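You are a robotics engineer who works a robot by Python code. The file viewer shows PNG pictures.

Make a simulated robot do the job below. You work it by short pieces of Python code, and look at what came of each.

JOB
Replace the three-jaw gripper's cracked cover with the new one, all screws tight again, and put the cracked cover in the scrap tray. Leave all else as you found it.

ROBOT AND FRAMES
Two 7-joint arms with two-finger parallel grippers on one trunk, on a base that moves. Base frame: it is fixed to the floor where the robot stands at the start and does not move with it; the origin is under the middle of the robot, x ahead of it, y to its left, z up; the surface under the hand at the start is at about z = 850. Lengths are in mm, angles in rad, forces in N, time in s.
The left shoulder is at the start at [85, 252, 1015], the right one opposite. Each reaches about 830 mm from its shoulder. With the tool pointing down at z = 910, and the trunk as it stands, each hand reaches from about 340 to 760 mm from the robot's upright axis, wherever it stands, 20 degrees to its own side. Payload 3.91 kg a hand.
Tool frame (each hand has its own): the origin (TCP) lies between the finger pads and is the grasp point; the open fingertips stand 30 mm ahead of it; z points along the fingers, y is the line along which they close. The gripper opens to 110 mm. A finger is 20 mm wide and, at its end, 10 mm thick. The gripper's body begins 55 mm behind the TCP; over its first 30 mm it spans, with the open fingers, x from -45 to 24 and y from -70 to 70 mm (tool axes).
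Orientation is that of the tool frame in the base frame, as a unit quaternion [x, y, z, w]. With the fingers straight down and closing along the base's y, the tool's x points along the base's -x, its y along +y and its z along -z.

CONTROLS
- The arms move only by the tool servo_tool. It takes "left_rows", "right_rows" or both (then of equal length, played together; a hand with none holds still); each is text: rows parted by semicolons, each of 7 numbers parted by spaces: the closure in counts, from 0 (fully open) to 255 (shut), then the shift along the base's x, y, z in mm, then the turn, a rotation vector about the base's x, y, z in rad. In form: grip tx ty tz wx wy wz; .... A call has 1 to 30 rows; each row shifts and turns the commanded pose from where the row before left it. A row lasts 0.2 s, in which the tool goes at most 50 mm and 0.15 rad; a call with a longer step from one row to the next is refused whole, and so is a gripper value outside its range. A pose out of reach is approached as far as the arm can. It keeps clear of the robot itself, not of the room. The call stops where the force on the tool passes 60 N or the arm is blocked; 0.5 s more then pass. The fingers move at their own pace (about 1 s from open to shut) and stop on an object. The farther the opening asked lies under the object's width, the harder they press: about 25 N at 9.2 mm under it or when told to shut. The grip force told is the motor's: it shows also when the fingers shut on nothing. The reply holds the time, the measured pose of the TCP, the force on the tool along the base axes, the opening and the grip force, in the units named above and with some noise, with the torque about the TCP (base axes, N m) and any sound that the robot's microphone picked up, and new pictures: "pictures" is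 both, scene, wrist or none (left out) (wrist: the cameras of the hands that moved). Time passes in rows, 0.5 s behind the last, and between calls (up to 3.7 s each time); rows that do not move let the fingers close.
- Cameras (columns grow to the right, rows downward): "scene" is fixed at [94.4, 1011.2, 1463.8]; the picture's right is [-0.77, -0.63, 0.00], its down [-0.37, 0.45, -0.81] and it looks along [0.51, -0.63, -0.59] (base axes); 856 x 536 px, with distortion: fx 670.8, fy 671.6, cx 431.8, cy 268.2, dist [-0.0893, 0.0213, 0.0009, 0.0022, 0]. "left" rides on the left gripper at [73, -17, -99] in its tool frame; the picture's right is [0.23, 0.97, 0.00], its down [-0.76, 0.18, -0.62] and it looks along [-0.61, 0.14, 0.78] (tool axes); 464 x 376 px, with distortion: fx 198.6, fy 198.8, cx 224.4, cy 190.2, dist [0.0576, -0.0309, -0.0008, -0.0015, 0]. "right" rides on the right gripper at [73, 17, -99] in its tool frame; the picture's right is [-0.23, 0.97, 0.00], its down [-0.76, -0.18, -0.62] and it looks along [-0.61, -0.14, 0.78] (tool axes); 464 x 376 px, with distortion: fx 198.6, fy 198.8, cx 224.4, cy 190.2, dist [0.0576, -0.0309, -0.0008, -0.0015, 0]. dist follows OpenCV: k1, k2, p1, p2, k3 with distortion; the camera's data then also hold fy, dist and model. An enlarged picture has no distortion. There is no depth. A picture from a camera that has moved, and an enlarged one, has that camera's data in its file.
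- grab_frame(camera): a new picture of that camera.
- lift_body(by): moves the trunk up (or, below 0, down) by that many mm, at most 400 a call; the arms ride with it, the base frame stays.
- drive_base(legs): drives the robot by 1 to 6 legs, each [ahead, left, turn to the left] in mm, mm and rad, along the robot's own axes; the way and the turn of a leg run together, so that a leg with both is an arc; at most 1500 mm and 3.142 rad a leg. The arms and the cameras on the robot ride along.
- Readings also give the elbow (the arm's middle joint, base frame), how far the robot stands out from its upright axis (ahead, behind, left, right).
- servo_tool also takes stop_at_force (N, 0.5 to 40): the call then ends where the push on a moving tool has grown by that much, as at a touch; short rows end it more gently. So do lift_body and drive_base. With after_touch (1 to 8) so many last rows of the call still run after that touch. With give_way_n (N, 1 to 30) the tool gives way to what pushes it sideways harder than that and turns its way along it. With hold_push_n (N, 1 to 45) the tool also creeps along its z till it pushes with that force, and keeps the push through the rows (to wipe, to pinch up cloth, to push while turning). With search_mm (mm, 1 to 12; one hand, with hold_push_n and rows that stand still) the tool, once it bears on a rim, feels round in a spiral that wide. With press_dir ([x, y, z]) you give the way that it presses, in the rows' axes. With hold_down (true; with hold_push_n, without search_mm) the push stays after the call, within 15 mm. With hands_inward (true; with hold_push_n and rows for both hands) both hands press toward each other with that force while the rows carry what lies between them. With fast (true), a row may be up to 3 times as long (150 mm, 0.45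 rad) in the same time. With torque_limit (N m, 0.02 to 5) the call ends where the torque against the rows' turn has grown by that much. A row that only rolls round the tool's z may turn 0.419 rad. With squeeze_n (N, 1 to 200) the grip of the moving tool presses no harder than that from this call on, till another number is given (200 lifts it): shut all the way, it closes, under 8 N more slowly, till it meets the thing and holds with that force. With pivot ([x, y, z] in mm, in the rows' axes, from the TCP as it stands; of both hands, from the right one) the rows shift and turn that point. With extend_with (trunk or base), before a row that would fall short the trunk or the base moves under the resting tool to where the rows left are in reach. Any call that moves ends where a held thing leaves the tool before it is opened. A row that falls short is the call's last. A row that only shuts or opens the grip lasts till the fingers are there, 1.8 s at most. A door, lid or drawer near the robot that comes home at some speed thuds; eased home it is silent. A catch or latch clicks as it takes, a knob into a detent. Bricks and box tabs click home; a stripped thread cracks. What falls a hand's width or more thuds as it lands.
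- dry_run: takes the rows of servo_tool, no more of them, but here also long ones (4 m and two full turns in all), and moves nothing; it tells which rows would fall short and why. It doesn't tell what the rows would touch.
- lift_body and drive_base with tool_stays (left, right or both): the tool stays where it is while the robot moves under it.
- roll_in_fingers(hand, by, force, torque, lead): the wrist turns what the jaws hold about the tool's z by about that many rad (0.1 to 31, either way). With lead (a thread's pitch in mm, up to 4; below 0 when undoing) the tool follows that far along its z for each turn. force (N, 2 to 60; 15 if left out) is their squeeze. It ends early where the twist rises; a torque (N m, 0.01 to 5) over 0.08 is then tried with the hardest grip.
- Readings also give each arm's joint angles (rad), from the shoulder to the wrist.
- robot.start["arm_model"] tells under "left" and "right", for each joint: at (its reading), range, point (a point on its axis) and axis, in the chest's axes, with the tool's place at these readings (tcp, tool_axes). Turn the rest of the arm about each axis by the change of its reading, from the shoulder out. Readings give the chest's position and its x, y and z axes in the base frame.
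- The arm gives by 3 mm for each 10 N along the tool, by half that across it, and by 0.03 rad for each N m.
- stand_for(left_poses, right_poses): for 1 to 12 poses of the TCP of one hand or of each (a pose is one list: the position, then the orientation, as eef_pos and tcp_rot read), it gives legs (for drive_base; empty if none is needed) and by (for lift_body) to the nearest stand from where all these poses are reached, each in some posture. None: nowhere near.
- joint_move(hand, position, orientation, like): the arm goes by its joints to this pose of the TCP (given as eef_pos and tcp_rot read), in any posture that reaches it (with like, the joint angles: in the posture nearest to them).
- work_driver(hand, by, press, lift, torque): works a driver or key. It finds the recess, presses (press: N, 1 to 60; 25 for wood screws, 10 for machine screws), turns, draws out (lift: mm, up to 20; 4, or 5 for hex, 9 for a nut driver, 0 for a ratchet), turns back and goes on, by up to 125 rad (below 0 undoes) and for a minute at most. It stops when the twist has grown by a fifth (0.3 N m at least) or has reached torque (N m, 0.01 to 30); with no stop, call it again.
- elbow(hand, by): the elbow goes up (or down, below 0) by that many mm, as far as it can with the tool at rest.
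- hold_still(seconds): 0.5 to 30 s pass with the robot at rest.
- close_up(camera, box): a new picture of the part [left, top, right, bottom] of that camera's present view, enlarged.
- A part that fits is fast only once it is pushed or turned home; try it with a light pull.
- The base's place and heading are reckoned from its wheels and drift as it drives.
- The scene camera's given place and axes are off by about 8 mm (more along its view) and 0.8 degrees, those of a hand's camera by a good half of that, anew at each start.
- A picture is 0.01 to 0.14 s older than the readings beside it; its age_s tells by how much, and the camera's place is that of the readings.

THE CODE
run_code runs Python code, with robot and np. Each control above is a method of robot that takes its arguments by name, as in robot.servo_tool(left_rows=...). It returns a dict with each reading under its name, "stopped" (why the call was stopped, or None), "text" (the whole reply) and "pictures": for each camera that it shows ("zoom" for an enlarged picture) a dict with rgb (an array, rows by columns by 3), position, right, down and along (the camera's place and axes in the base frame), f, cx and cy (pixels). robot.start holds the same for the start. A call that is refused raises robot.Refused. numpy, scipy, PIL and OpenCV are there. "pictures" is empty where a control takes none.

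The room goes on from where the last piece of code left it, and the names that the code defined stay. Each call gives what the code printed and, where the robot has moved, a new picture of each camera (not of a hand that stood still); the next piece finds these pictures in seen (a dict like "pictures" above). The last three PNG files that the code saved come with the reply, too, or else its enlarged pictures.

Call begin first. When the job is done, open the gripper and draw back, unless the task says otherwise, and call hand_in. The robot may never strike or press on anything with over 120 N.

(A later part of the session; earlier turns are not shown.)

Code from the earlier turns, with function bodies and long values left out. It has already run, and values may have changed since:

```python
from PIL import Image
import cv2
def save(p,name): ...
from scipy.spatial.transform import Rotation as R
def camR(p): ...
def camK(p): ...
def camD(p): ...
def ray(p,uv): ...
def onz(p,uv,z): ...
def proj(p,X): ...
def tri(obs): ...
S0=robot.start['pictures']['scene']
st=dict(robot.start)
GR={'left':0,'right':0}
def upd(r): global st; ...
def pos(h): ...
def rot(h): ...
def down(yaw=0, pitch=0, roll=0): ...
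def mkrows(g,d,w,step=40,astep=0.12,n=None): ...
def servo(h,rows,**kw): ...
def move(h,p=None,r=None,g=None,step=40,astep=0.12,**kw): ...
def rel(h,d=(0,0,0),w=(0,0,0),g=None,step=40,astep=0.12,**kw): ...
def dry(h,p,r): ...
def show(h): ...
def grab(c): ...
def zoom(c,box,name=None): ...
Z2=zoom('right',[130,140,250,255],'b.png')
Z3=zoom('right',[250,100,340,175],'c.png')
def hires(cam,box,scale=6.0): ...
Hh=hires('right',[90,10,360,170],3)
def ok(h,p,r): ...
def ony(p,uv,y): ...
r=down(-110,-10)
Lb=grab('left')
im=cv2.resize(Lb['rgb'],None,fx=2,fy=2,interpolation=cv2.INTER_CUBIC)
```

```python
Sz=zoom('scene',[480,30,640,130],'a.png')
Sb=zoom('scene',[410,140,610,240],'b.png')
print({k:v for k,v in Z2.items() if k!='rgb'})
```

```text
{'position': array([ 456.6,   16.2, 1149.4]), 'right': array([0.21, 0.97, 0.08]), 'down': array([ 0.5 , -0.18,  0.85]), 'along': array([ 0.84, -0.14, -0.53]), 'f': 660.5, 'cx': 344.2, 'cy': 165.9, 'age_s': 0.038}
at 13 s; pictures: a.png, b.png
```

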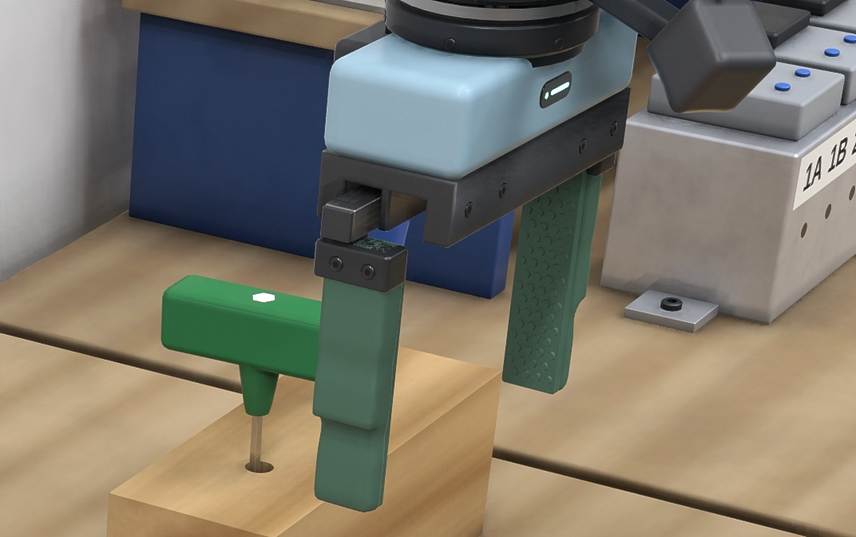

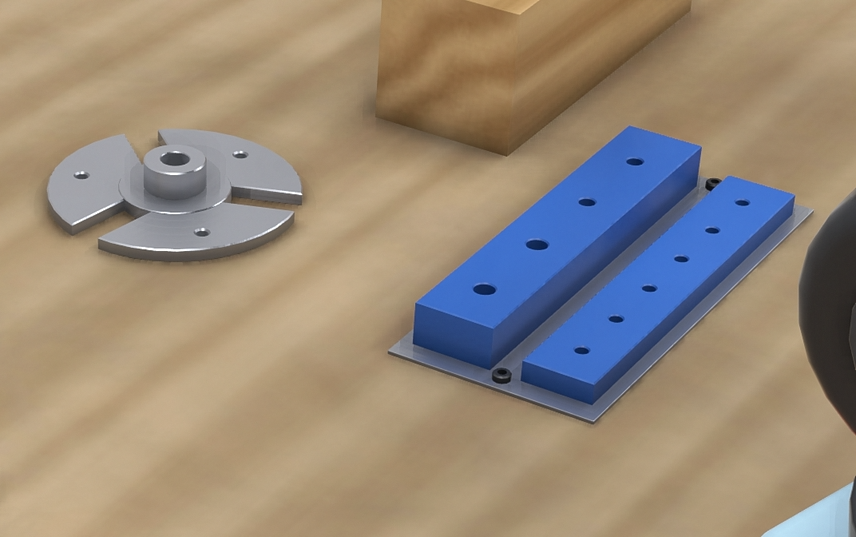

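```python
print('T top',tri([(Sz,(263,297)),(Z2,(270,199))]))
print('T hole',tri([(Sz,(259,467)),(Z2,(263,88))]))
print('blue top',tri([(S0,(551,43)),(Z2,(103,350))]))
hs=[(742,203),(712,230),(681,259),(649,288),(616,319),(581,350),(635,161),(587,202),(537,244),(484,289)]
hr=[(233,270),(302,247),(373,225),(448,200),(527,175),(608,148),(297,381),(396,353),(500,323),(612,292)]
HOLES=[]
for a,b in zip(hs,hr):
    X,e=tri([(Sb,a),(Hh,b)]);HOLES.append(X);print(X,e)
HOLES=np.array(HOLES)
print('cover',tri([(Sb,(174,159)),(Z3,(226,239))]))
```

```text
T top (array([734.  , -69.55, 992.69]), [np.float64(6.118201557151863), np.float64(6.118201557151891)])
T hole (array([727.43, -69.33, 928.06]), [np.float64(6.563057639697851), np.float64(6.563057639697894)])
blue top (array([ 749.58, -162.26, 1049.72]), [np.float64(4.592780510933671), np.float64(4.592780510933694)])
[569.16 -19.25 879.81] [np.float64(4.5301869596504), np.float64(4.530186959650568)]
[567.46   9.74 879.17] [np.float64(4.5593516848241), np.float64(4.559351684824241)]
[566.26  38.17 877.64] [np.float64(4.3568678609326605), np.float64(4.35686786093264)]
[564.46  67.51 877.12] [np.float64(4.3570759005213215), np.float64(4.357075900521388)]
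[562.82  97.06 876.26] [np.float64(4.048375430873705), np.float64(4.048375430873524)]
[561.2  126.39 875.62] [np.float64(4.233971610120923), np.float64(4.233971610120972)]
[616.44  -7.96 887.82] [np.float64(5.041549755901227), np.float64(5.041549755901134)]
[614.28  35.91 886.33] [np.float64(4.790252585869728), np.float64(4.790252585869748)]
[611.8   79.94 885.45] [np.float64(4.690441665534639), np.float64(4.690441665534501)]
[609.43 124.67 884.6 ] [np.float64(4.281754881042057), np.float64(4.2817548810424135)]
cover (array([782.53, 109.45, 878.58]), [np.float64(5.181096377811711), np.float64(5.181096377811713)])
at 13 s; pictures: none, as the robot has not moved
```

```python
def safe(h,p,r,**kw):
    t=dry(h,p,r)
    if not t.startswith('every'):
        print('NOT MOVED',t); return None
    return move(h,p,r,**kw)
safe('right',[450,-100,1120],down(0,0)); safe('right',[380,-300,1120],down(0,0))
safe('left',[330,500,1080],down(-50,0)); safe('left',[430,330,1130],down(0,0))
show('left');show('right')
if pos('left')[2]>1110 and pos('right')[2]>1100:
    r=upd(robot.drive_base(legs=[[20,-100,0],[0,0,-0.52]])); print(r['text'])
```

```text
NOT MOVED right hand would fall short: row 3 (row 3: joint 1, 6 at its end (1 is at the shoulder); short by 11.0 mm and 0.0 rad; another posture of the arm reaches the last pose; with extend_with the robot looks for a place from which the rows are in reach)
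left pos [ 428.8  332.8 1130.7] rot err vs down [0.46 0.11 0.  ] F [-0.1, 0.3, 0.1] T [0.02, 0.0, 0.01] gap 110.0 gf 0.1 q [0.417, 2.398, 0.595, 1.7, 2.414, -1.696, 0.525]
right pos [ 448.6 -101.  1121.3] rot err vs down [-0.11  0.11 -0.23] F [0.1, 0.3, -0.2] T [-0.01, 0.01, 0.03] gap 109.9 gf 0.1 q [2.808, 0.44, -1.491, 1.583, -0.972, 1.883, -1.874]
time_s: 21.6
left_eef_pos: [557.7, -30.2, 1130.9]
left_tcp_rot: [0.26, 0.965, 0.004, -0.001]
left_wrist_force: [-0.5, -0.4, -0.8]
left_ft_torque: [0.0, 0.01, -0.06]
left_finger_gap: 110.0
left_finger_force: 0.1
left_joint angles: [0.417, 2.398, 0.595, 1.698, 2.416, -1.696, 0.522]
left_elbow: [390.0, 222.6, 1262.6]
right_eef_pos: [356.9, -413.7, 1122.0]
right_tcp_rot: [0.263, 0.965, 0.001, -0.001]
right_wrist_force: [0.2, -0.6, 0.1]
right_ft_torque: [0.03, -0.05, -0.01]
right_finger_gap: 109.9
right_finger_force: 0.0
right_joint angles: [2.806, 0.442, -1.491, 1.583, -0.972, 1.883, -1.874]
right_elbow: [128.4, -589.4, 1201.4]
trunk travel left (down, up): [-275.0, 240.0]
robot x, y, heading: [18.6, -102.2, -0.526]
stands out: [495.0, 319.0, 545.0, 434.0]
chest position: [79.5, -134.9, 1026.0]
chest axes: [[0.7088, -0.4119, -0.5726], [0.5027, 0.8645, 0.0004], [0.4948, -0.2882, 0.8198]]
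at 22 s; pictures: scene, right, left
```

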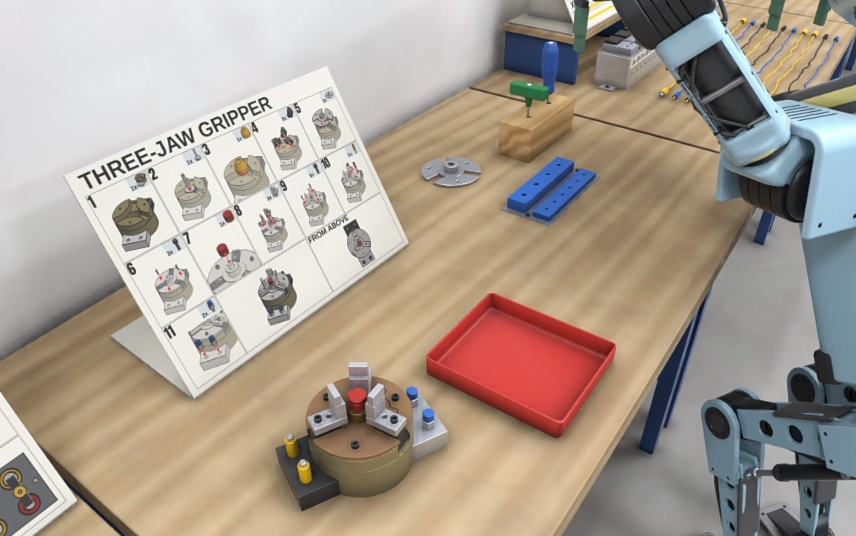

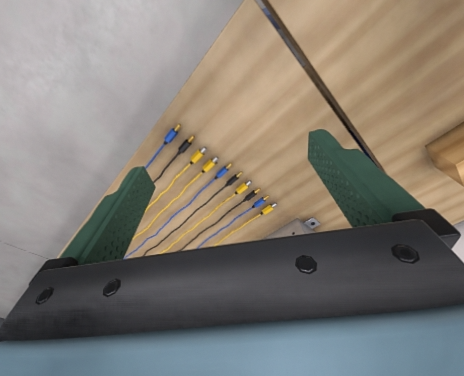

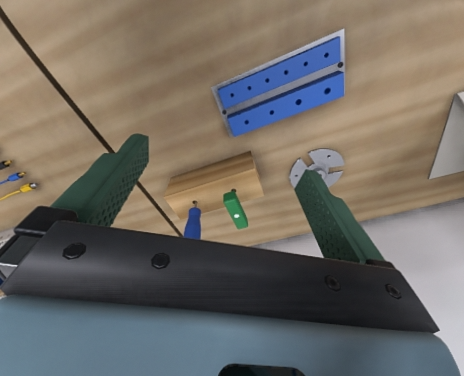

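```python
def boxof(p,X,m=12):
    uv=proj(p,X); return [uv[:,0].min()-m,uv[:,1].min()-m,uv[:,0].max()+m,uv[:,1].max()+m]
def still(h,n=2): return servo(h,['%d 0 0 0 0 0 0'%GR[h]]*n)
CAL={'left':[],'right':[]}
def calview(h,p,r):
    if safe(h,p,r) is None: return
    still(h)
    g=grab(h); b=boxof(g,HOLES,14)
    H=hires(h,b,3.5); H['tp']=pos(h);H['tq']=rot(h); CAL[h].append(H); print(len(CAL[h]),pos(h),np.round(b))
for p,r in [([590,50,1040],down(0,0)),([590,50,980],down(0,0)),([590,50,990],down(-45,0)),([590,70,990],down(-90,0)),([590,60,1010],down(-120,0)),([570,60,1000],down(-60,-20)),([560,50,990],down(-10,-20)),([600,50,1000],down(0,12)),([590,40,1000],down(40,0)),([590,40,1020],down(75,0))]:
    calview('left',p,r)
def mosaic(ims,name,cols=3,w=400,h=300):
    rows=(len(ims)+cols-1)//cols; M=np.zeros((rows*h,cols*w,3),np.uint8)
    for i,im in enumerate(ims):
        s=min(w/im.shape[1],h/im.shape[0]); t=cv2.resize(im,None,fx=s,fy=s,interpolation=cv2.INTER_AREA if s<1 else cv2.INTER_CUBIC)[:h,:w]
        M[i//cols*h:i//cols*h+t.shape[0],i%cols*w:i%cols*w+t.shape[1]]=t
    Image.fromarray(M).save(name)
mosaic([c['rgb'] for c in CAL['left']],'a.png',4,300,250)
```

```text
1 [ 590.4   49.9 1040. ] [155.  59. 305. 150.]
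2 [590.1  49.  980.4] [141.  71. 320. 173.]
3 [590.   50.3 990.4] [147.  28. 316. 183.]
4 [590.4  69.8 990.2] [178.  35. 273. 202.]
5 [ 589.2   61.1 1008.2] [161.  24. 274. 190.]
6 [ 571.1   58.9 1001.7] [171. -21. 337. 160.]
7 [557.8  51.3 990.2] [145.  75. 329. 151.]
8 [602.4  49.5 999.2] [146.  80. 307. 176.]
9 [ 589.8   40.2 1000. ] [158.  36. 297. 195.]
10 [ 589.1   41.1 1019.3] [181.  35. 260. 190.]
at 44 s; pictures: scene, left, a.png
```

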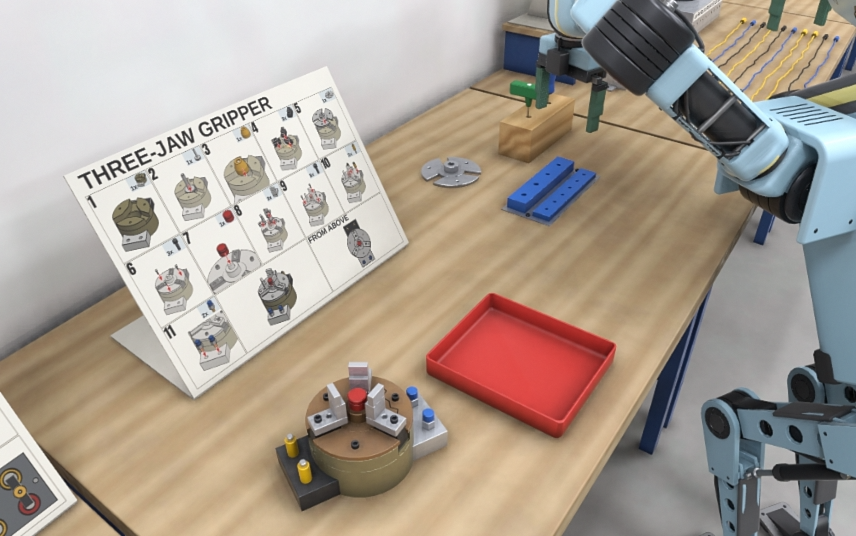

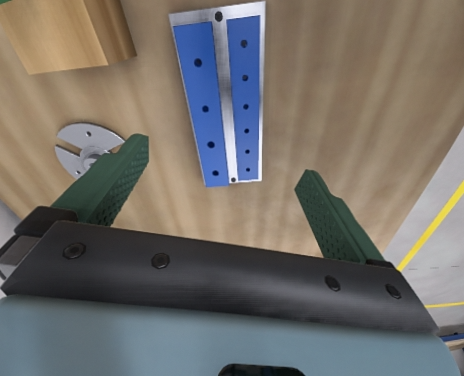

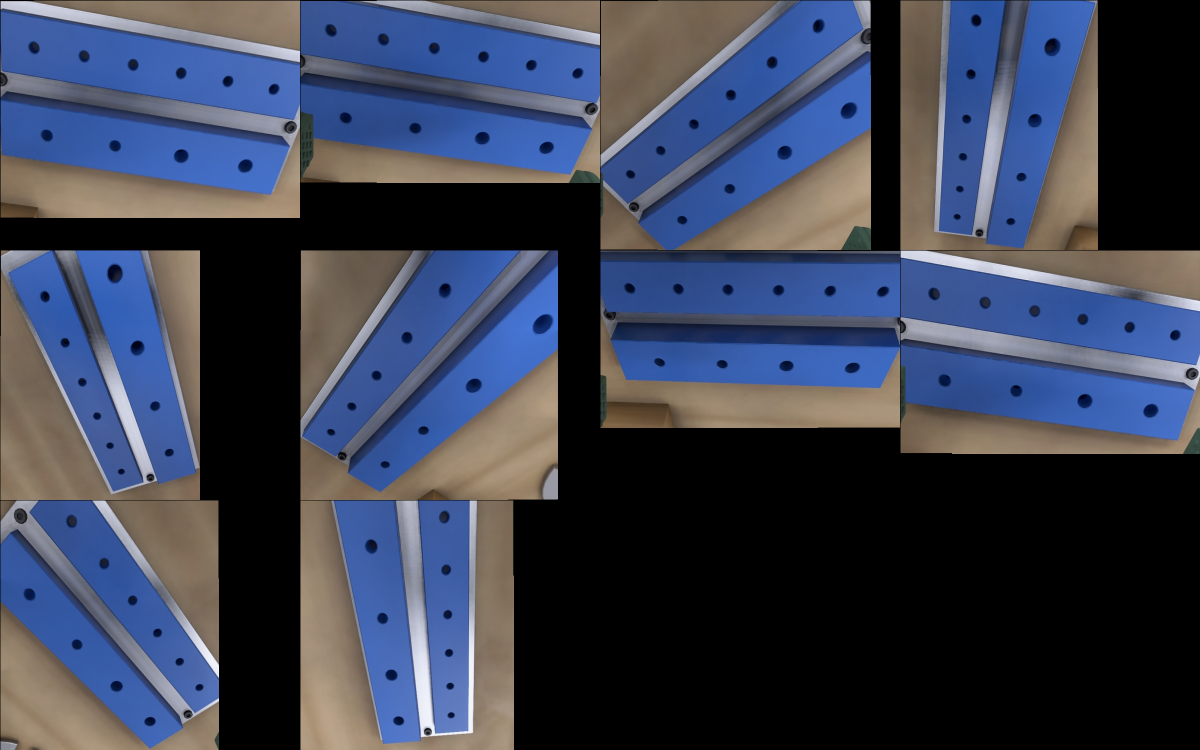

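```python
from scipy.optimize import least_squares
from scipy import ndimage as ndi
def holes_in(p):
    im=cv2.GaussianBlur(p['rgb'].astype(np.float32),(0,0),0.8)
    B=im[...,2]; blue=(B-im[...,0]>60)&(B>120)
    bg=cv2.morphologyEx(B,cv2.MORPH_CLOSE,np.ones((55,55),np.uint8))
    top=blue&(B>0.78*bg)
    filled=ndi.binary_fill_holes(top); lab,n=ndi.label(filled&~top); out=[]
    for i in range(1,n+1):
        m=lab==i; a=m.sum()
        if a<60: continue
        m=ndi.binary_fill_holes(m)
        cs=cv2.findContours(m.astype(np.uint8),cv2.RETR_EXTERNAL,cv2.CHAIN_APPROX_NONE)[0][0]
        (x,y),(w,h),an=cv2.fitEllipse(cs)
        if abs(np.pi*(w+1)*(h+1)/4/m.sum()-1)>0.12 or max(w,h)/min(w,h)>2.5: continue
        out.append((x,y,max(w,h)+1))
    return np.array(out)
def match(p,X,det,tol=14):
    uv=proj(p,X);best=None
    for d in det:
        for u in uv:
            s=d[:2]-u
            if np.linalg.norm(s)>70: continue
            D=np.linalg.norm((uv+s)[:,None]-det[None,:,:2],axis=2); c=np.minimum(D.min(1),25).sum()+0.1*np.linalg.norm(s)
            if best is None or c<best[0]: best=(c,D)
    D=best[1]; return {i:det[D[i].argmin()] for i in range(len(X)) if D[i].min()<25}
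DELTA={'left':np.zeros(6),'right':np.zeros(6)}
def fixp(p,d=None,cam=None):
    if d is None: d=DELTA[cam or p['cam']]
    raw=p.get('raw',p); Rm=np.array([raw['right'],raw['down'],raw['along']],float)
    U,_,Vt=np.linalg.svd(Rm); Rm=U@Vt
    q=dict(p); q['raw']={k:np.array(raw[k],float) for k in ['position','right','down','along']}
    q['position']=np.array(raw['position'])+Rm.T@d[:3]
    R2=R.from_rotvec(d[3:6]).as_matrix().T@Rm
    q['right'],q['down'],q['along']=R2; return q
def calibrate(h,views,X0):
    obs=[match(v,X0,holes_in(v)) for v in views]; print([len(o) for o in obs])
    n=len(X0);nv=len(views)
    def res(x,full=False):
        d=x[:6];X=x[6:6+3*n].reshape(n,3);E=x[6+3*n:].reshape(nv,6);out=[]
        for v,o,e in zip(views,obs,E):
            q=fixp(v,d+e);ids=list(o); out.append(((proj(q,X[ids])-np.array([o[i][:2] for i in ids]))/0.5).ravel())
        out.append((E/np.array([.3,.3,.3,.002,.002,.002])).ravel()); out.append(d/np.array([5,5,5,.01,.01,.01]))
        return np.concatenate(out)
    s=least_squares(res,np.r_[np.zeros(6),X0.ravel(),np.zeros(6*nv)],loss='soft_l1',x_scale='jac')
    x=s.x; C=np.linalg.inv(s.jac.T@s.jac); sd=np.sqrt(np.diag(C))
    print('delta',x[:3],np.degrees(x[3:6]),'sd',sd[:3],np.degrees(sd[3:6]),'rms',np.sqrt(np.mean(s.fun**2)))
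    E=x[6+3*n:].reshape(nv,6); print('per view',np.c_[E[:,:3],np.degrees(E[:,3:])])
    X=x[6:6+3*n].reshape(n,3); print(X, sd[6:9]); 
    dia=[np.mean([o[i][2]/v['f']*((X[i]-v['position'])@v['along']) for v,o in zip(views,obs) if i in o]) for i in range(n)]; print('dia',np.array(dia))
    return x[:6],X
DELTA['left'],HL=calibrate('left',CAL['left'],HOLES)
print(np.linalg.norm(np.diff(HL,axis=0),axis=1))
```

```text
[10, 10, 10, 10, 10, 9, 10, 10, 10, 10]
delta [-2.89 -3.72  2.38] [-0.05 -0.11 -0.15] sd [0.78 1.01 1.7 ] [0.12 0.26 0.31] rms 0.43342838075316237
per view [[ 0.05 -0.08 -0.06  0.08  0.04  0.02]
 [-0.02 -0.12 -0.07  0.09 -0.01  0.06]
 [ 0.05  0.09 -1.26  0.    0.05 -0.02]
 [-0.04  0.01  0.64 -0.02 -0.03  0.01]
 [ 0.03 -0.   -0.23  0.03 -0.    0.  ]
 [-0.13  0.16 -0.02 -0.16 -0.1   0.01]
 [ 0.19 -0.23  0.43  0.04  0.09 -0.01]
 [-0.07  0.09  0.15 -0.1  -0.06 -0.  ]
 [-0.07 -0.08 -0.02  0.04  0.   -0.08]
 [-0.01  0.12 -0.   -0.07  0.01 -0.  ]]
[[571.07 -23.05 860.65]
 [568.92   7.   860.67]
 [566.76  37.1  860.71]
 [564.64  67.19 860.64]
 [562.49  97.3  860.63]
 [560.37 127.41 860.53]
 [618.41  -9.6  870.54]
 [615.2   35.5  870.43]
 [612.01  80.67 870.31]
 [608.8  125.78 870.34]] [0.56 0.68 1.56]
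dia [ 7.72  7.43  7.18  7.13  7.37  7.61  8.51  8.24 10.27 11.09]
[ 30.12  30.18  30.16  30.19  30.18 149.13  45.22  45.28  45.23]
at 44 s; pictures: none, as the robot has not moved
```

```python
def holder_pts(x):  # x: cx,cy,z,yaw, row2 dx,dy,dz
    c,s=np.cos(x[3]),np.sin(x[3]);Rz=np.array([[c,-s,0],[s,c,0],[0,0,1]])
    P=[[0,-75+30*i,0] for i in range(6)]+[[x[4],x[5]-67.5+45*i,x[6]] for i in range(4)]
    return np.array(P)@Rz.T+x[:3]
def calibrate2(h,views,X0,x0,fitf=False):
    obs=[match(fixp(v),X0,holes_in(v)) for v in views]; nv=len(views)
    def res(x):
        d=x[:6];X=holder_pts(x[6:13]);E=x[14:].reshape(nv,6);out=[]
        for v,o,e in zip(views,obs,E):
            q=fixp(v,d+e);q['f']=v['f']*(1+x[13]);ids=list(o); out.append(((proj(q,X[ids])-np.array([o[i][:2] for i in ids]))/0.4).ravel())
        out.append((E/np.array([.3,.3,.3,.002,.002,.002])).ravel()); out.append(d/np.array([5,5,5,.01,.01,.01])); out.append([x[13]/(0.02 if fitf else 1e-5)])
        return np.concatenate(out)
    s=least_squares(res,np.r_[DELTA[h],x0,0,np.zeros(6*nv)],x_scale='jac')
    x=s.x; C=np.linalg.inv(s.jac.T@s.jac); sd=np.sqrt(np.diag(C))
    v=views[0]; Rt=v['tq'].inv().as_matrix()@camR(v).T
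    print('delta',x[:3],np.degrees(x[3:6]),'tool frame',Rt@x[:3],'sd tool',np.sqrt(np.diag(Rt@C[:3,:3]@Rt.T)),np.degrees(sd[3:6]),'cost',2*s.cost,len(s.fun),'f',x[13],sd[13])
    E=x[14:].reshape(nv,6); print(np.c_[E[:,:3],np.degrees(E[:,3:])]); print(x[6:13],np.degrees(x[9]))
    return x[:6],x[6:13]
d1,hx=calibrate2('left',CAL['left'],HL,[565.7,52,860.6,0.07,48,0,10])
d2,hx2=calibrate2('left',CAL['left'],HL,[565.7,52,860.6,0.07,48,0,10],True)
P=[];Q=[]
for i in range(6):
    g=grab('left'); P.append(g['position']);Q.append(np.r_[g['right'],g['along']]*1000)
print(np.array(P),np.array(Q))
P=[];Q=[]
for i in range(5):
    upd(robot.hold_still(seconds=0.5)); g=grab('left'); P.append(np.r_[g['position'],pos('left')]);Q.append(np.r_[g['right'],g['along']]*1000)
print(np.array(P),np.array(Q))
```

```text
delta [-2.76 -4.05  3.65] [-0.03 -0.14 -0.13] tool frame [ 0.25 -2.88  5.38] sd tool [0.35 0.6  0.95] [0.08 0.22 0.25] cost 59.354815488283926 265 f 4.3875368304466015e-09 9.999863078846234e-06
[[ 0.06 -0.16  0.08  0.08  0.03  0.03]
 [-0.04 -0.11 -0.12  0.08 -0.01  0.08]
 [ 0.08  0.22 -1.05  0.06  0.05 -0.03]
 [-0.05  0.03  0.65 -0.03 -0.02  0.  ]
 [ 0.06 -0.02 -0.17  0.04  0.   -0.01]
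 [-0.13  0.15 -0.04 -0.12 -0.08  0.02]
 [ 0.23 -0.29  0.45  0.05  0.09  0.  ]
 [-0.08  0.12  0.2  -0.11 -0.07  0.  ]
 [-0.1  -0.09 -0.02  0.02  0.   -0.07]
 [-0.04  0.12  0.03 -0.07 -0.   -0.01]]
[565.9   52.19 860.66   0.07  47.94   2.49   9.69] 4.037189894915153
delta [-2.76 -4.06  3.63] [-0.03 -0.14 -0.13] tool frame [ 0.27 -2.89  5.37] sd tool [0.42 0.61 0.96] [0.08 0.22 0.25] cost 59.34784075268718 265 f 0.00015899213556565622 0.0019027924256132002
[[ 0.06 -0.15  0.08  0.08  0.03  0.03]
 [-0.04 -0.11 -0.12  0.08 -0.01  0.08]
 [ 0.08  0.22 -1.05  0.06  0.05 -0.03]
 [-0.05  0.03  0.66 -0.03 -0.02  0.  ]
 [ 0.06 -0.02 -0.17  0.04  0.   -0.01]
 [-0.13  0.15 -0.04 -0.11 -0.08  0.02]
 [ 0.23 -0.29  0.44  0.05  0.09  0.  ]
 [-0.08  0.12  0.2  -0.11 -0.07  0.  ]
 [-0.1  -0.09 -0.02  0.02  0.   -0.08]
 [-0.04  0.12  0.03 -0.08 -0.   -0.01]]
[565.9   52.19 860.65   0.07  47.94   2.49   9.7 ] 4.037322631898195
[[ 586.5  -35.2 1118. ]
 [ 586.5  -35.2 1118. ]
 [ 586.5  -35.2 1118. ]
 [ 586.5  -35.2 1118. ]
 [ 586.5  -35.2 1118. ]
 [ 586.5  -35.2 1118. ]] [[-999.5   32.2   -1.9   21.5  623.1 -781.8]
 [-999.5   32.2   -1.9   21.5  623.1 -781.8]
 [-999.5   32.2   -1.9   21.5  623.1 -781.8]
 [-999.5   32.2   -1.9   21.5  623.1 -781.8]
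 [-999.5   32.2   -1.9   21.5  623.1 -781.8]
 [-999.5   32.2   -1.9   21.5  623.1 -781.8]]
[[ 586.5  -35.2 1117.9  589.1   41.1 1019.2]
 [ 586.5  -35.1 1117.9  589.1   41.1 1019.1]
 [ 586.5  -35.1 1117.9  589.1   41.1 1019.2]
 [ 586.5  -35.1 1117.9  589.1   41.1 1019.2]
 [ 586.5  -35.1 1117.9  589.1   41.1 1019.2]] [[-999.5   32.8   -1.7   21.8  623.1 -781.8]
 [-999.5   32.8   -1.6   21.7  623.  -781.9]
 [-999.5   32.8   -1.6   21.7  623.  -781.9]
 [-999.5   32.8   -1.6   21.7  623.1 -781.8]
 [-999.5   32.8   -1.7   21.8  623.1 -781.8]]
at 46 s; pictures: scene
```

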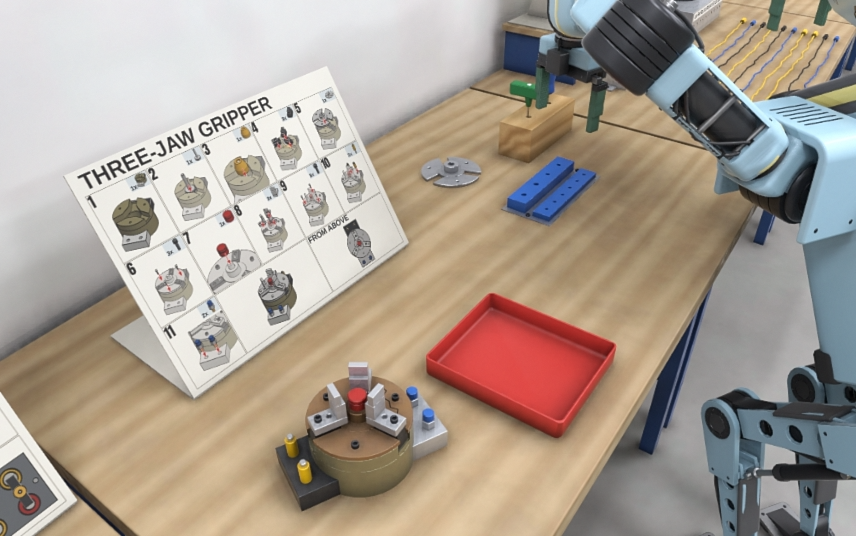

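```python
DELTA['left']=d1; HX=hx.copy()
def look(h,X,m=12,scale=6,name=None):
    g=grab(h); g['cam']=h; g=fixp(g); H=hires(h,boxof(g,X,m),scale); H=fixp(H); H['tp']=pos(h); H['tq']=rot(h)
    if name: save(H,name)
    return H
safe('left',[590,0,1060],down(0,0))
safe('left',[640,-100,1040],down(0,-15)); still('left')
T1=look('left',[[730,-70,915],[690,-70,985],[775,-70,985],[740,-160,915],[740,-160,1045]],14,4.5,'a.png')
safe('left',[640,-60,1110],down(0,-10));safe('left',[735,-70,1110],down(-40,0)); still('left')
T2=look('left',[[730,-70,915],[690,-70,985],[775,-70,985],[740,-160,915],[740,-160,1045]],14,5,'b.png')
```

```text
at 53 s; pictures: scene, left, a.png, b.png
```

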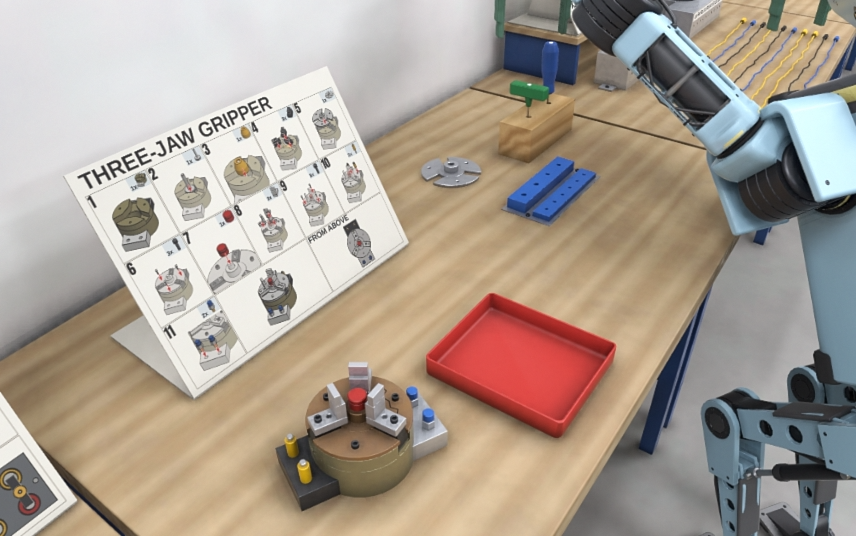

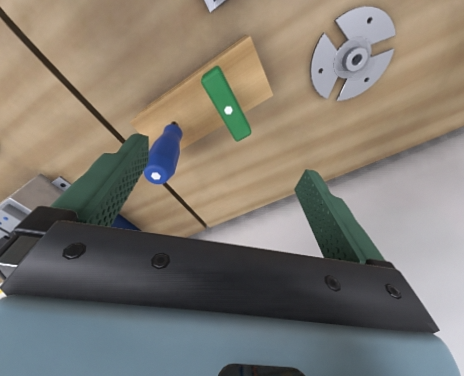

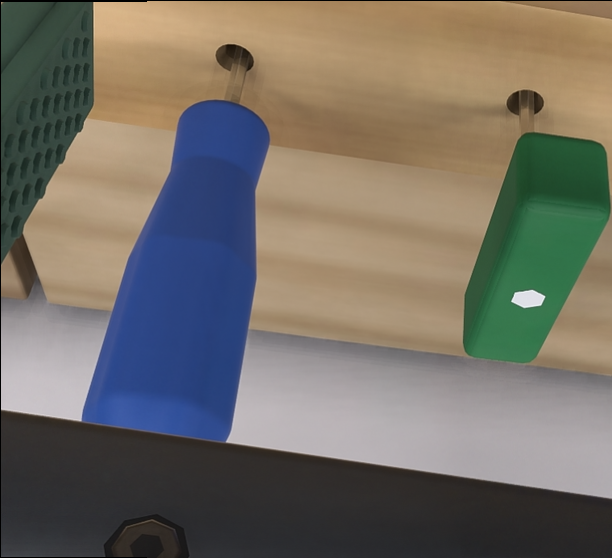

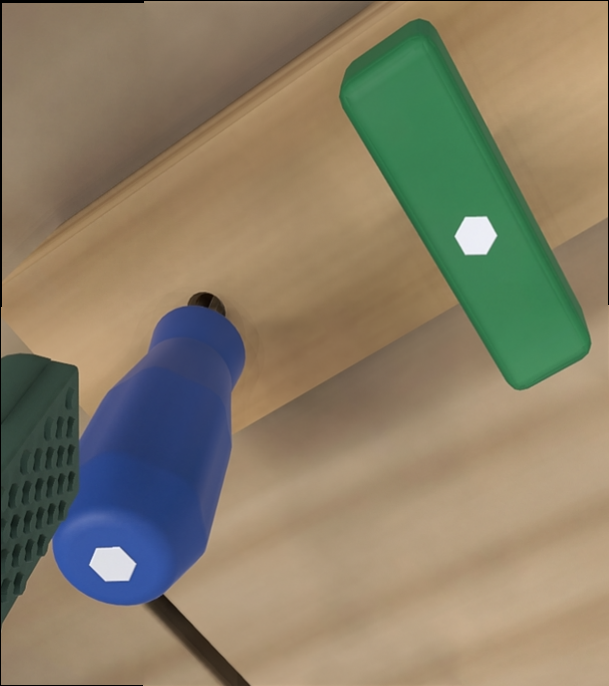

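```python
def centroid(p,uv,fn,rad=40):
    im=p['rgb'].astype(float); m=fn(im); lab,n=ndi.label(m); 
    i=lab[int(uv[1]),int(uv[0])]
    c=ndi.center_of_mass(ndi.binary_fill_holes(lab==i)); return (c[1],c[0])
white=lambda im: im.min(2)>170
a=centroid(T1,(528,299),white); b=centroid(T2,(475,235),white)
KT,e=tri([(T1,a),(T2,b)]);print('T mark',KT,e)
BH,e=tri([(T1,(234,58)),(T2,(206,308))]);print('blue hole',BH,e)
KH=onz(T1,(525,103),BH[2]);print('T hole',KH)
for z in (1030,1035,1040,1045): print(onz(T2,(112,564),z))
def ortho(p,c,z,half,res=0.15,grid=10,name=None,pts=None):
    hx_,hy_=(half,half) if np.isscalar(half) else half
    nx=int(2*hx_/res);ny=int(2*hy_/res)
    xs=c[0]+hx_-np.arange(nx)*res; ys=c[1]+hy_-np.arange(ny)*res
    X=np.stack([np.repeat(xs,ny),np.tile(ys,nx),np.full(nx*ny,z)],1)
    Y=(X-p['position'])@camR(p).T
    if 'dist' in p: uv=proj(p,X)
    else: uv=Y[:,:2]/Y[:,2:]*p['f']+[p['cx'],p['cy']]
    uv=uv.reshape(nx,ny,2).astype(np.float32)
    im=cv2.remap(p['rgb'],uv[...,0],uv[...,1],cv2.INTER_CUBIC); clean=im.copy()
    if grid:
        ov=im.copy()
        for x in np.arange(np.ceil(xs[-1]/grid)*grid,xs[0],grid):
            r=int(round((xs[0]-x)/res)); cv2.line(ov,(0,r),(ny,r),(255,255,0),1); cv2.putText(im,'%d'%x,(2,r-2),0,0.4,(255,255,255),1);cv2.putText(ov,'%d'%x,(2,r-2),0,0.4,(255,255,255),1)
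        for y in np.arange(np.ceil(ys[-1]/grid)*grid,ys[0],grid):
            r=int(round((ys[0]-y)/res)); cv2.line(ov,(r,0),(r,nx),(255,255,0),1); cv2.putText(im,'%d'%y,(r+2,12),0,0.4,(255,255,255),1);cv2.putText(ov,'%d'%y,(r+2,12),0,0.4,(255,255,255),1)
        im=cv2.addWeighted(im,0.65,ov,0.35,0)
    if pts is not None:
        for q in pts: cv2.drawMarker(im,(int(round((ys[0]-q[1])/res)),int(round((xs[0]-q[0])/res))),(255,0,0),0,9,1)
    if name: Image.fromarray(im).save(name)
    return {'im':im,'clean':clean,'xy':lambda u,v:np.array([xs[0]-v*res,ys[0]-u*res,z])}
O=ortho(T2,KT,KT[2],(50,30),0.15,10,'a.png')
Image.fromarray(cv2.resize(np.hstack([T1['rgb'][30:130,190:290],T1['rgb'][60:160,480:580]]),None,fx=4,fy=4,interpolation=cv2.INTER_CUBIC)).save('b.png')
print('mm/px',(BH-T1['position'])@T1['along']/T1['f']/4,(KH-T1['position'])@T1['along']/T1['f']/4)
```

```text
T mark [726.72 -63.58 985.66] [np.float64(0.05386340440958951), np.float64(0.053863404409486726)]
blue hole [ 729.15 -149.43  920.34] [np.float64(0.2575966303979374), np.float64(0.2575966303979416)]
T hole [723.36 -65.47 920.34]
[ 740.59 -155.18 1030.  ]
[ 738.42 -151.77 1035.  ]
[ 736.25 -148.37 1040.  ]
[ 734.08 -144.96 1045.  ]
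mm/px 0.07094019425142206 0.07285052799645135
at 53 s; pictures: a.png, b.png
```

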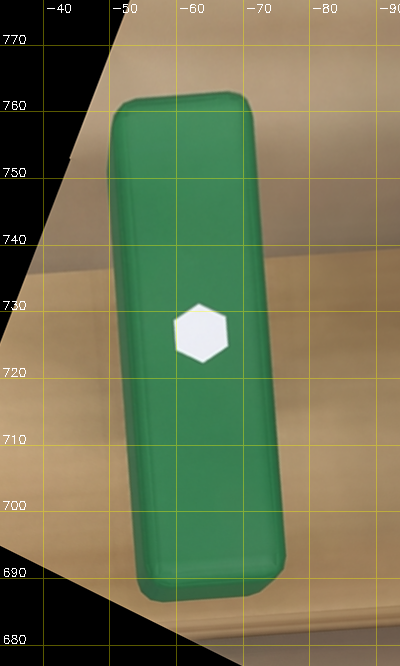

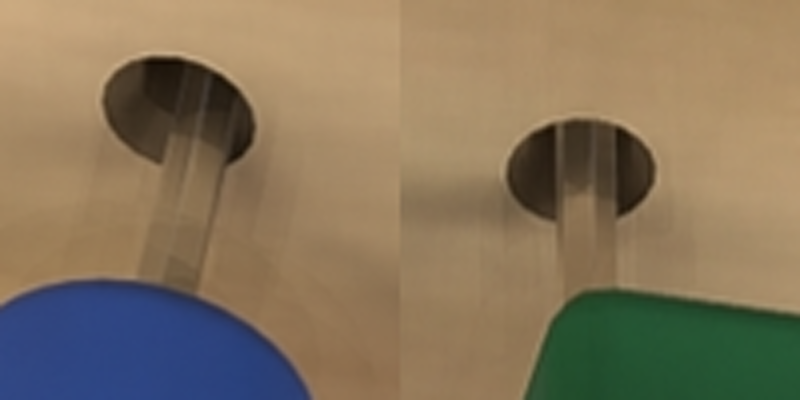

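```python
safe('left',[725,30,1090],down(-86,-15)); safe('left',[720,30,985],down(-86,-30)); still('left'); show('left')
T3=look('left',[[725,-65,915],[685,-65,990],[765,-65,990]],10,6,'a.png')
```

```text
left pos [721.4  29.6 986.6] rot err vs down [-22.91 -24.18 -83.63] F [-1.0, -0.2, 0.8] T [-0.01, -0.02, -0.02] gap 110.0 gf 0.0 q [-0.234, 1.866, 1.047, 1.464, 2.135, -1.403, -0.81]
at 57 s; pictures: scene, left, a.png
```

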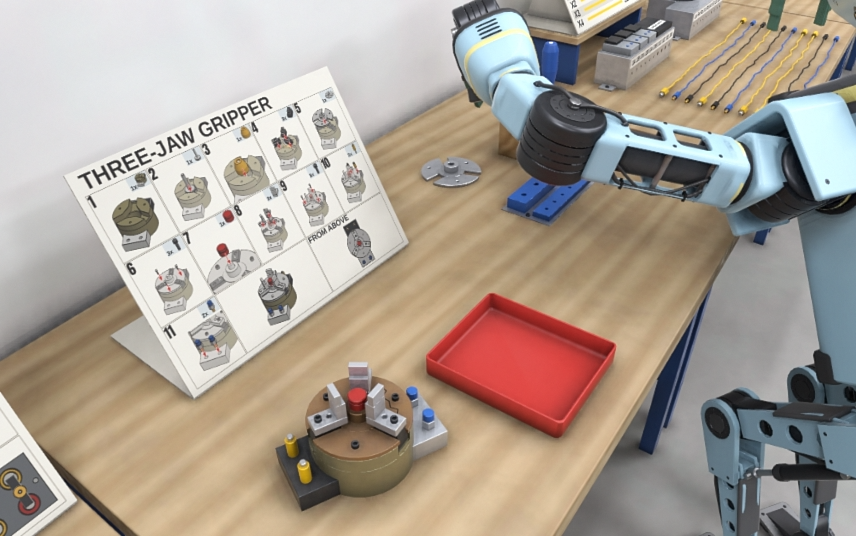

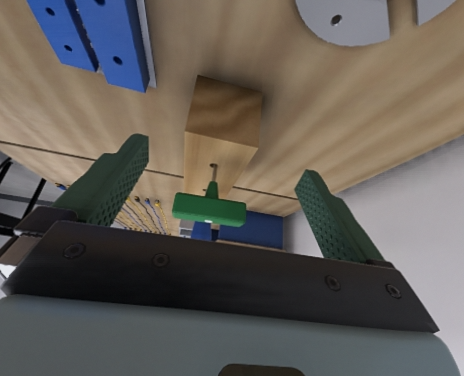

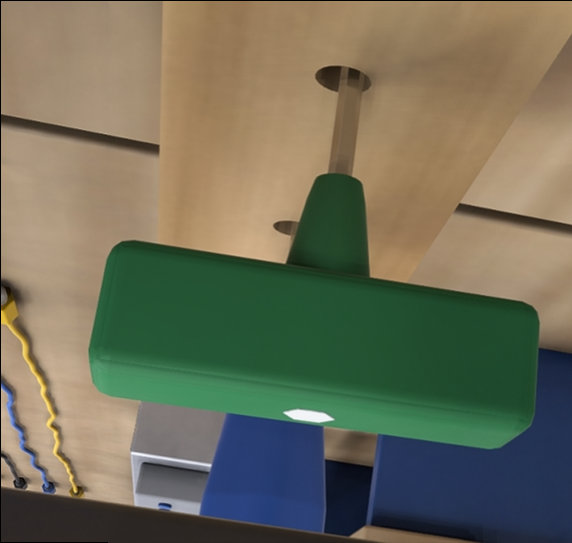

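```python
c=centroid(T3,(308,415),white)
KT,e=tri([(T1,a),(T2,b),(T3,c)]);print('T mark',KT,e)
KH,e=tri([(T1,(525,103)),(T3,(343,79))]);print('hole',KH,e)
def plane_of(p,uv1,uv2):
    o,d1=ray(p,uv1);_,d2=ray(p,uv2);n=np.cross(d1,d2);return o,n/np.linalg.norm(n)
o1,n1=plane_of(T1,(480+(585.5-400)/4,60+130/4),a); o3,n3=plane_of(T3,(351.3,70),c)
ax=np.cross(n1,n3);ax/=ax[2];print('axis',ax,np.degrees(ax[:2]))
o3,n3=plane_of(T3,(351.3,70),(341,174));ax2=np.cross(n1,n3);ax2/=ax2[2];print('axis2',np.degrees(ax2[:2]))
# handle side extents
for uv in [(125,241),(530,304),(92,350),(535,412)]:
    o,d=ray(T3,uv); n=np.array([-np.sin(0.07),np.cos(0.07),0]); t=((KT+n*10-o)@n)/(d@n); print(o+d*t)
im=T3['rgb'][50:200,280:410]; Image.fromarray(cv2.resize(im,None,fx=4,fy=4,interpolation=cv2.INTER_CUBIC)).save('a.png')
```

```text
T mark [726.58 -63.58 985.42] [np.float64(0.2626019971163985), np.float64(0.23325505862357823), np.float64(0.4494900106016654)]
hole [723.48 -65.23 919.56] [np.float64(0.46175923824100784), np.float64(0.46175923824101045)]
axis [0.03 0.02 1.  ] [1.57 0.89]
axis2 [2.8  1.28]
[690.01 -56.12 963.36]
[760.08 -51.21 961.4 ]
[688.71 -56.21 982.52]
[762.63 -51.03 980.33]
at 57 s; pictures: a.png
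```

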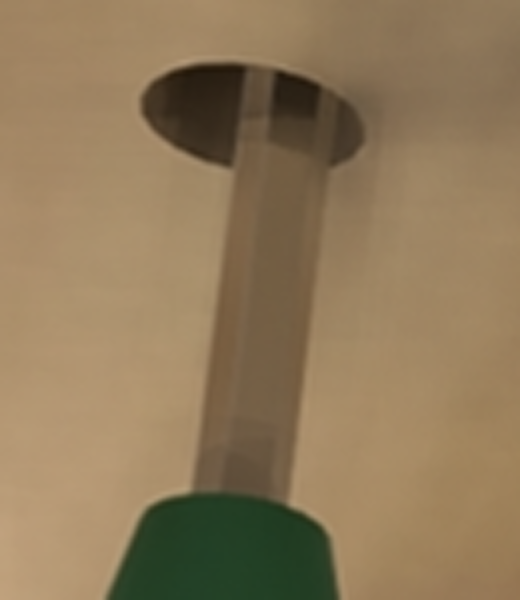

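```python
def totool(p,h=None):
    q=dict(p); tp=p['tp'] if 'tp' in p else pos(h); tq=p['tq'] if 'tq' in p else rot(h); M=tq.inv().as_matrix()
    q['position']=M@(p['position']-tp)
    for k in ['right','down','along']: q[k]=M@p[k]
    return q
def G(h):
    g=grab(h); g['cam']=h; g=fixp(g); g['tp']=pos(h); g['tq']=rot(h); return g
g=G('left'); gt=totool(g); print(gt['position'])
def onx(p,uv,x):
    o,d=ray(p,uv); return o+d*(x-o[0])/d[0]
for uv in [(53,222),(391,268),(2,290),(438,331)]: print(uv,onz(gt,uv,-55),onx(gt,uv,24))
safe('left',[725,-20,1090],down(-40,-10))
safe('left',[728,-63,1090],down(4,0),g=150); still('left',3); show('left')
T4=look('left',[[725,-65,985],[685,-65,990],[765,-65,990],[735,-150,1040]],14,4,'a.png')
```

```text
[ 74.44 -20.2  -92.77]
(53, 222) [ 23.45 -56.27 -55.  ] [ 24.   -55.88 -55.41]
(391, 268) [ 24.92  49.68 -55.  ] [ 24.    50.98 -54.3 ]
(2, 290) [-24.75 -87.69 -55.  ] [ 24.   -54.51 -73.56]
(438, 331) [-24.42 123.26 -55.  ] [ 24.    52.99 -73.5 ]
left pos [ 726.9  -62.8 1091. ] rot err vs down [ 0.   -0.34  4.24] F [0.2, -0.1, -0.2] T [-0.02, 0.01, -0.03] gap 45.4 gf 0.0 q [-0.171, 2.503, 0.892, 1.021, 2.157, -1.772, 0.829]
at 62 s; pictures: scene, left, a.png
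```

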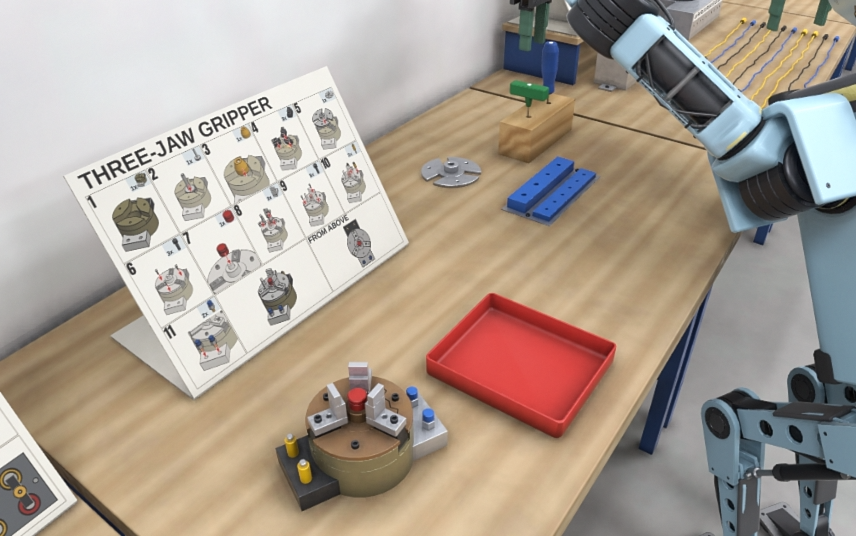

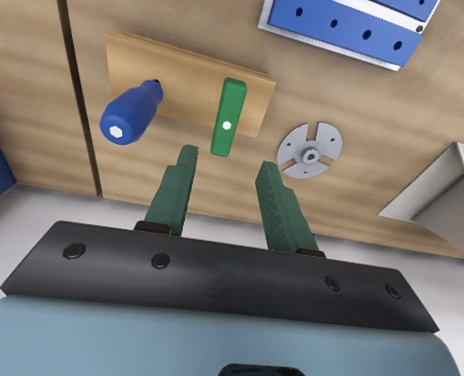

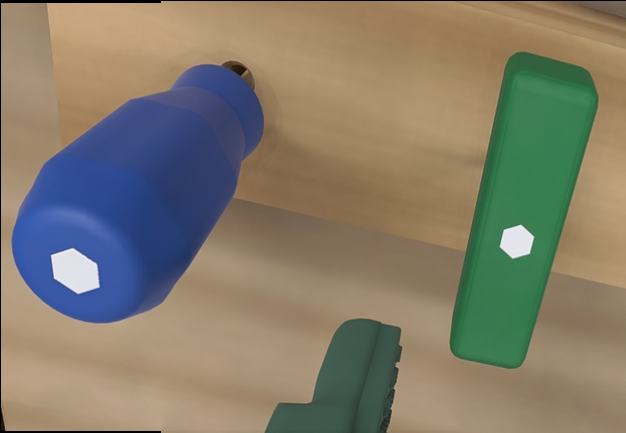

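```python
d4=centroid(T4,(517,241),white); print(onz(T4,d4,KT[2]),tri([(T2,centroid(T2,(112,564),white)),(T4,centroid(T4,(76,271),white))]))
def overlay(p,X,name=None,col=(255,0,0),im=None,sz=9,lines=False):
    im=p['rgb'].copy() if im is None else im
    uv=proj(p,X)
    if lines: cv2.polylines(im,[np.round(uv*16).astype(np.int32)],False,col,1,cv2.LINE_AA,4)
    else:
        for u in uv: cv2.drawMarker(im,(int(round(u[0])),int(round(u[1]))),col,0,sz,1)
    if name: Image.fromarray(im).save(name)
    return im
def fingerview(h,name,scale=6):
    gp=st[h+'_finger_gap']/2
    X=np.array([[x,y*gp,z] for x in(-10,10) for y in(-1,1) for z in (30,0)])
    H=look(h,pos(h)+rot(h).apply(X),10,scale); Ht=totool(H); im=H['rgb'].copy()
    for y in(-gp,gp): overlay(Ht,[[-10,y,-20],[-10,y,30],[10,y,30],[10,y,-20]],im=im,lines=True)
    Image.fromarray(im).save(name); return Ht
FV=fingerview('left','a.png')
```

```text
[727.83 -62.99 985.42] (array([ 733.15, -143.15, 1048.02]), [np.float64(0.41559096095399256), np.float64(0.4155909609540464)])
at 62 s; pictures: a.png
```

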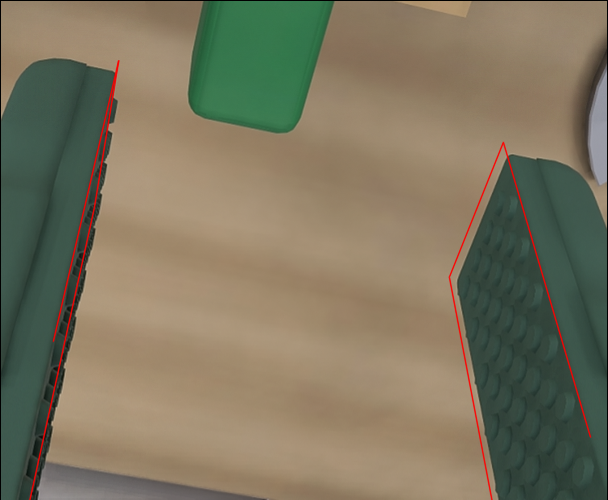

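```python
def goto(h,p,r,tol=0.25,atol=0.12,n=3,**kw):
    if safe(h,p,r,**kw) is None: return False
    for i in range(n):
        d=np.array(p)-pos(h); w=(r*rot(h).inv()).as_rotvec()
        if np.linalg.norm(d)<tol and np.degrees(np.linalg.norm(w))<atol+0.1: break
        servo(h,mkrows(GR[h],d,w,n=1)+['%d 0 0 0 0 0 0'%GR[h]])
    return True
KAX=np.array([0.028,0.0155,1]);KAX/=np.linalg.norm(KAX)
RK=R.from_rotvec(np.cross([0,0,1],KAX))*down(4.0)
KT=np.array([727.0,-63.4,985.4])
goto('left',KT+KAX*38,RK); show('left'); print(KT+KAX*38)
T5=look('left',[[725,-65,985],[685,-65,990],[765,-65,990]],25,4,'a.png')
```

```text
left pos [ 728.5  -63.1 1024.6] rot err vs down [-1.03  1.83  3.9 ] F [-0.1, -0.1, -0.2] T [-0.02, -0.02, 0.0] gap 45.4 gf 0.1 q [-0.232, 2.424, 0.871, 1.164, 2.152, -1.646, 0.871]
[ 728.06  -62.81 1023.38]
at 64 s; pictures: scene, left, a.png
```

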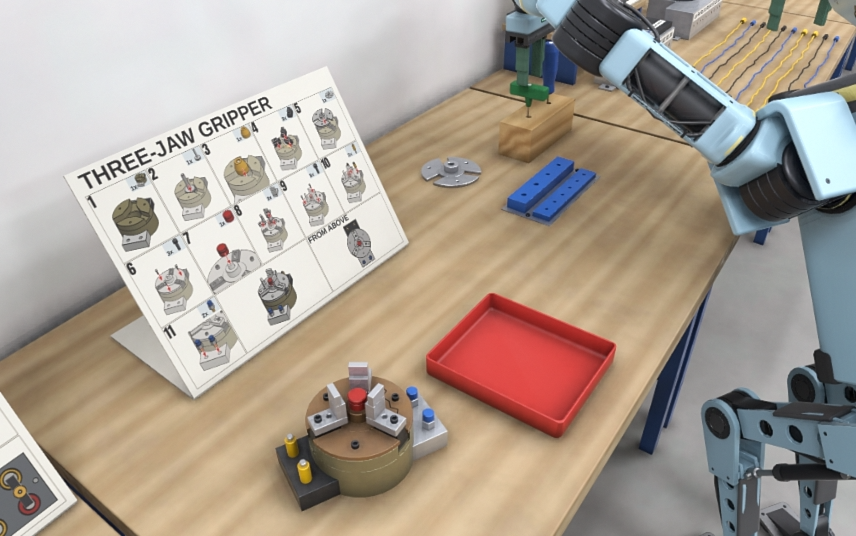

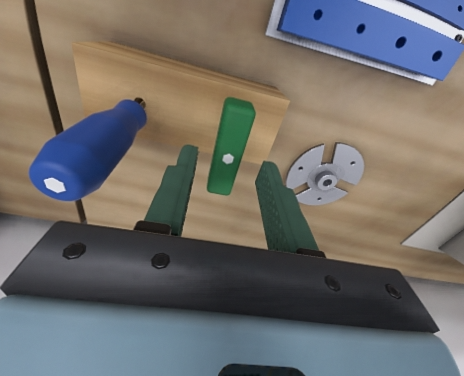

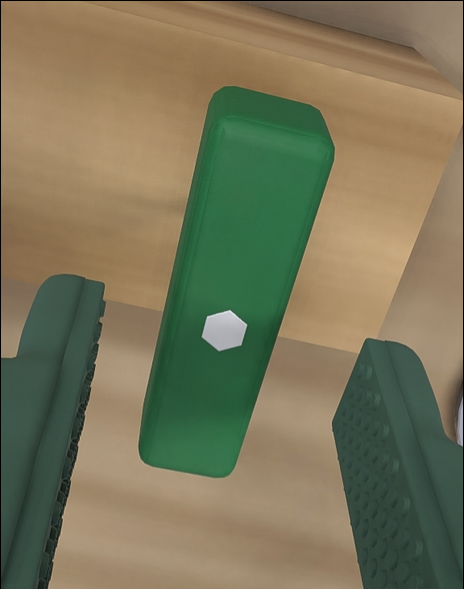

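```python
white2=lambda im: im[...,0]>130
d5=centroid(T5,(224,330),white2); print(onz(T5,d5,985.4), tri([(T4,d4),(T5,d5)]))
KG=KT-KAX*10
o=move('left',KG,RK,step=10,stop_at_force=6); show('left'); print(KG)
for i in range(3):
    d=KG-pos('left'); servo('left',mkrows(150,d*0.7,(RK*rot('left').inv()).as_rotvec()*0.7,n=1)); print(d,pos('left')-KG,np.degrees((RK*rot('left').inv()).as_rotvec()))
T6=look('left',[[725,-65,985],[695,-65,990],[755,-65,990]],25,4,'a.png')
```

```text
[728.29 -63.27 985.4 ] (array([726.96, -63.49, 987.96]), [np.float64(0.19936473754408124), np.float64(0.19936473754415626)])
left pos [725.8 -62.6 975.2] rot err vs down [-0.57  1.38  3.9 ] F [-0.8, -0.4, 0.8] T [0.0, 0.0, 0.02] gap 45.4 gf 0.0 q [-0.271, 2.379, 0.843, 1.278, 2.115, -1.536, 0.916]
[726.72 -63.55 975.41]
[ 0.92 -0.95  0.21] [ 0.38  0.75 -0.81] [-0.27  0.25  0.1 ]
[-0.38 -0.75  0.81] [-0.02 -1.55  2.29] [ 0.21 -0.31 -0.36]
[ 0.02  1.55 -2.29] [-0.12  1.05 -0.31] [-0.15  0.14  0.1 ]
at 69 s; pictures: scene, left, a.png
```

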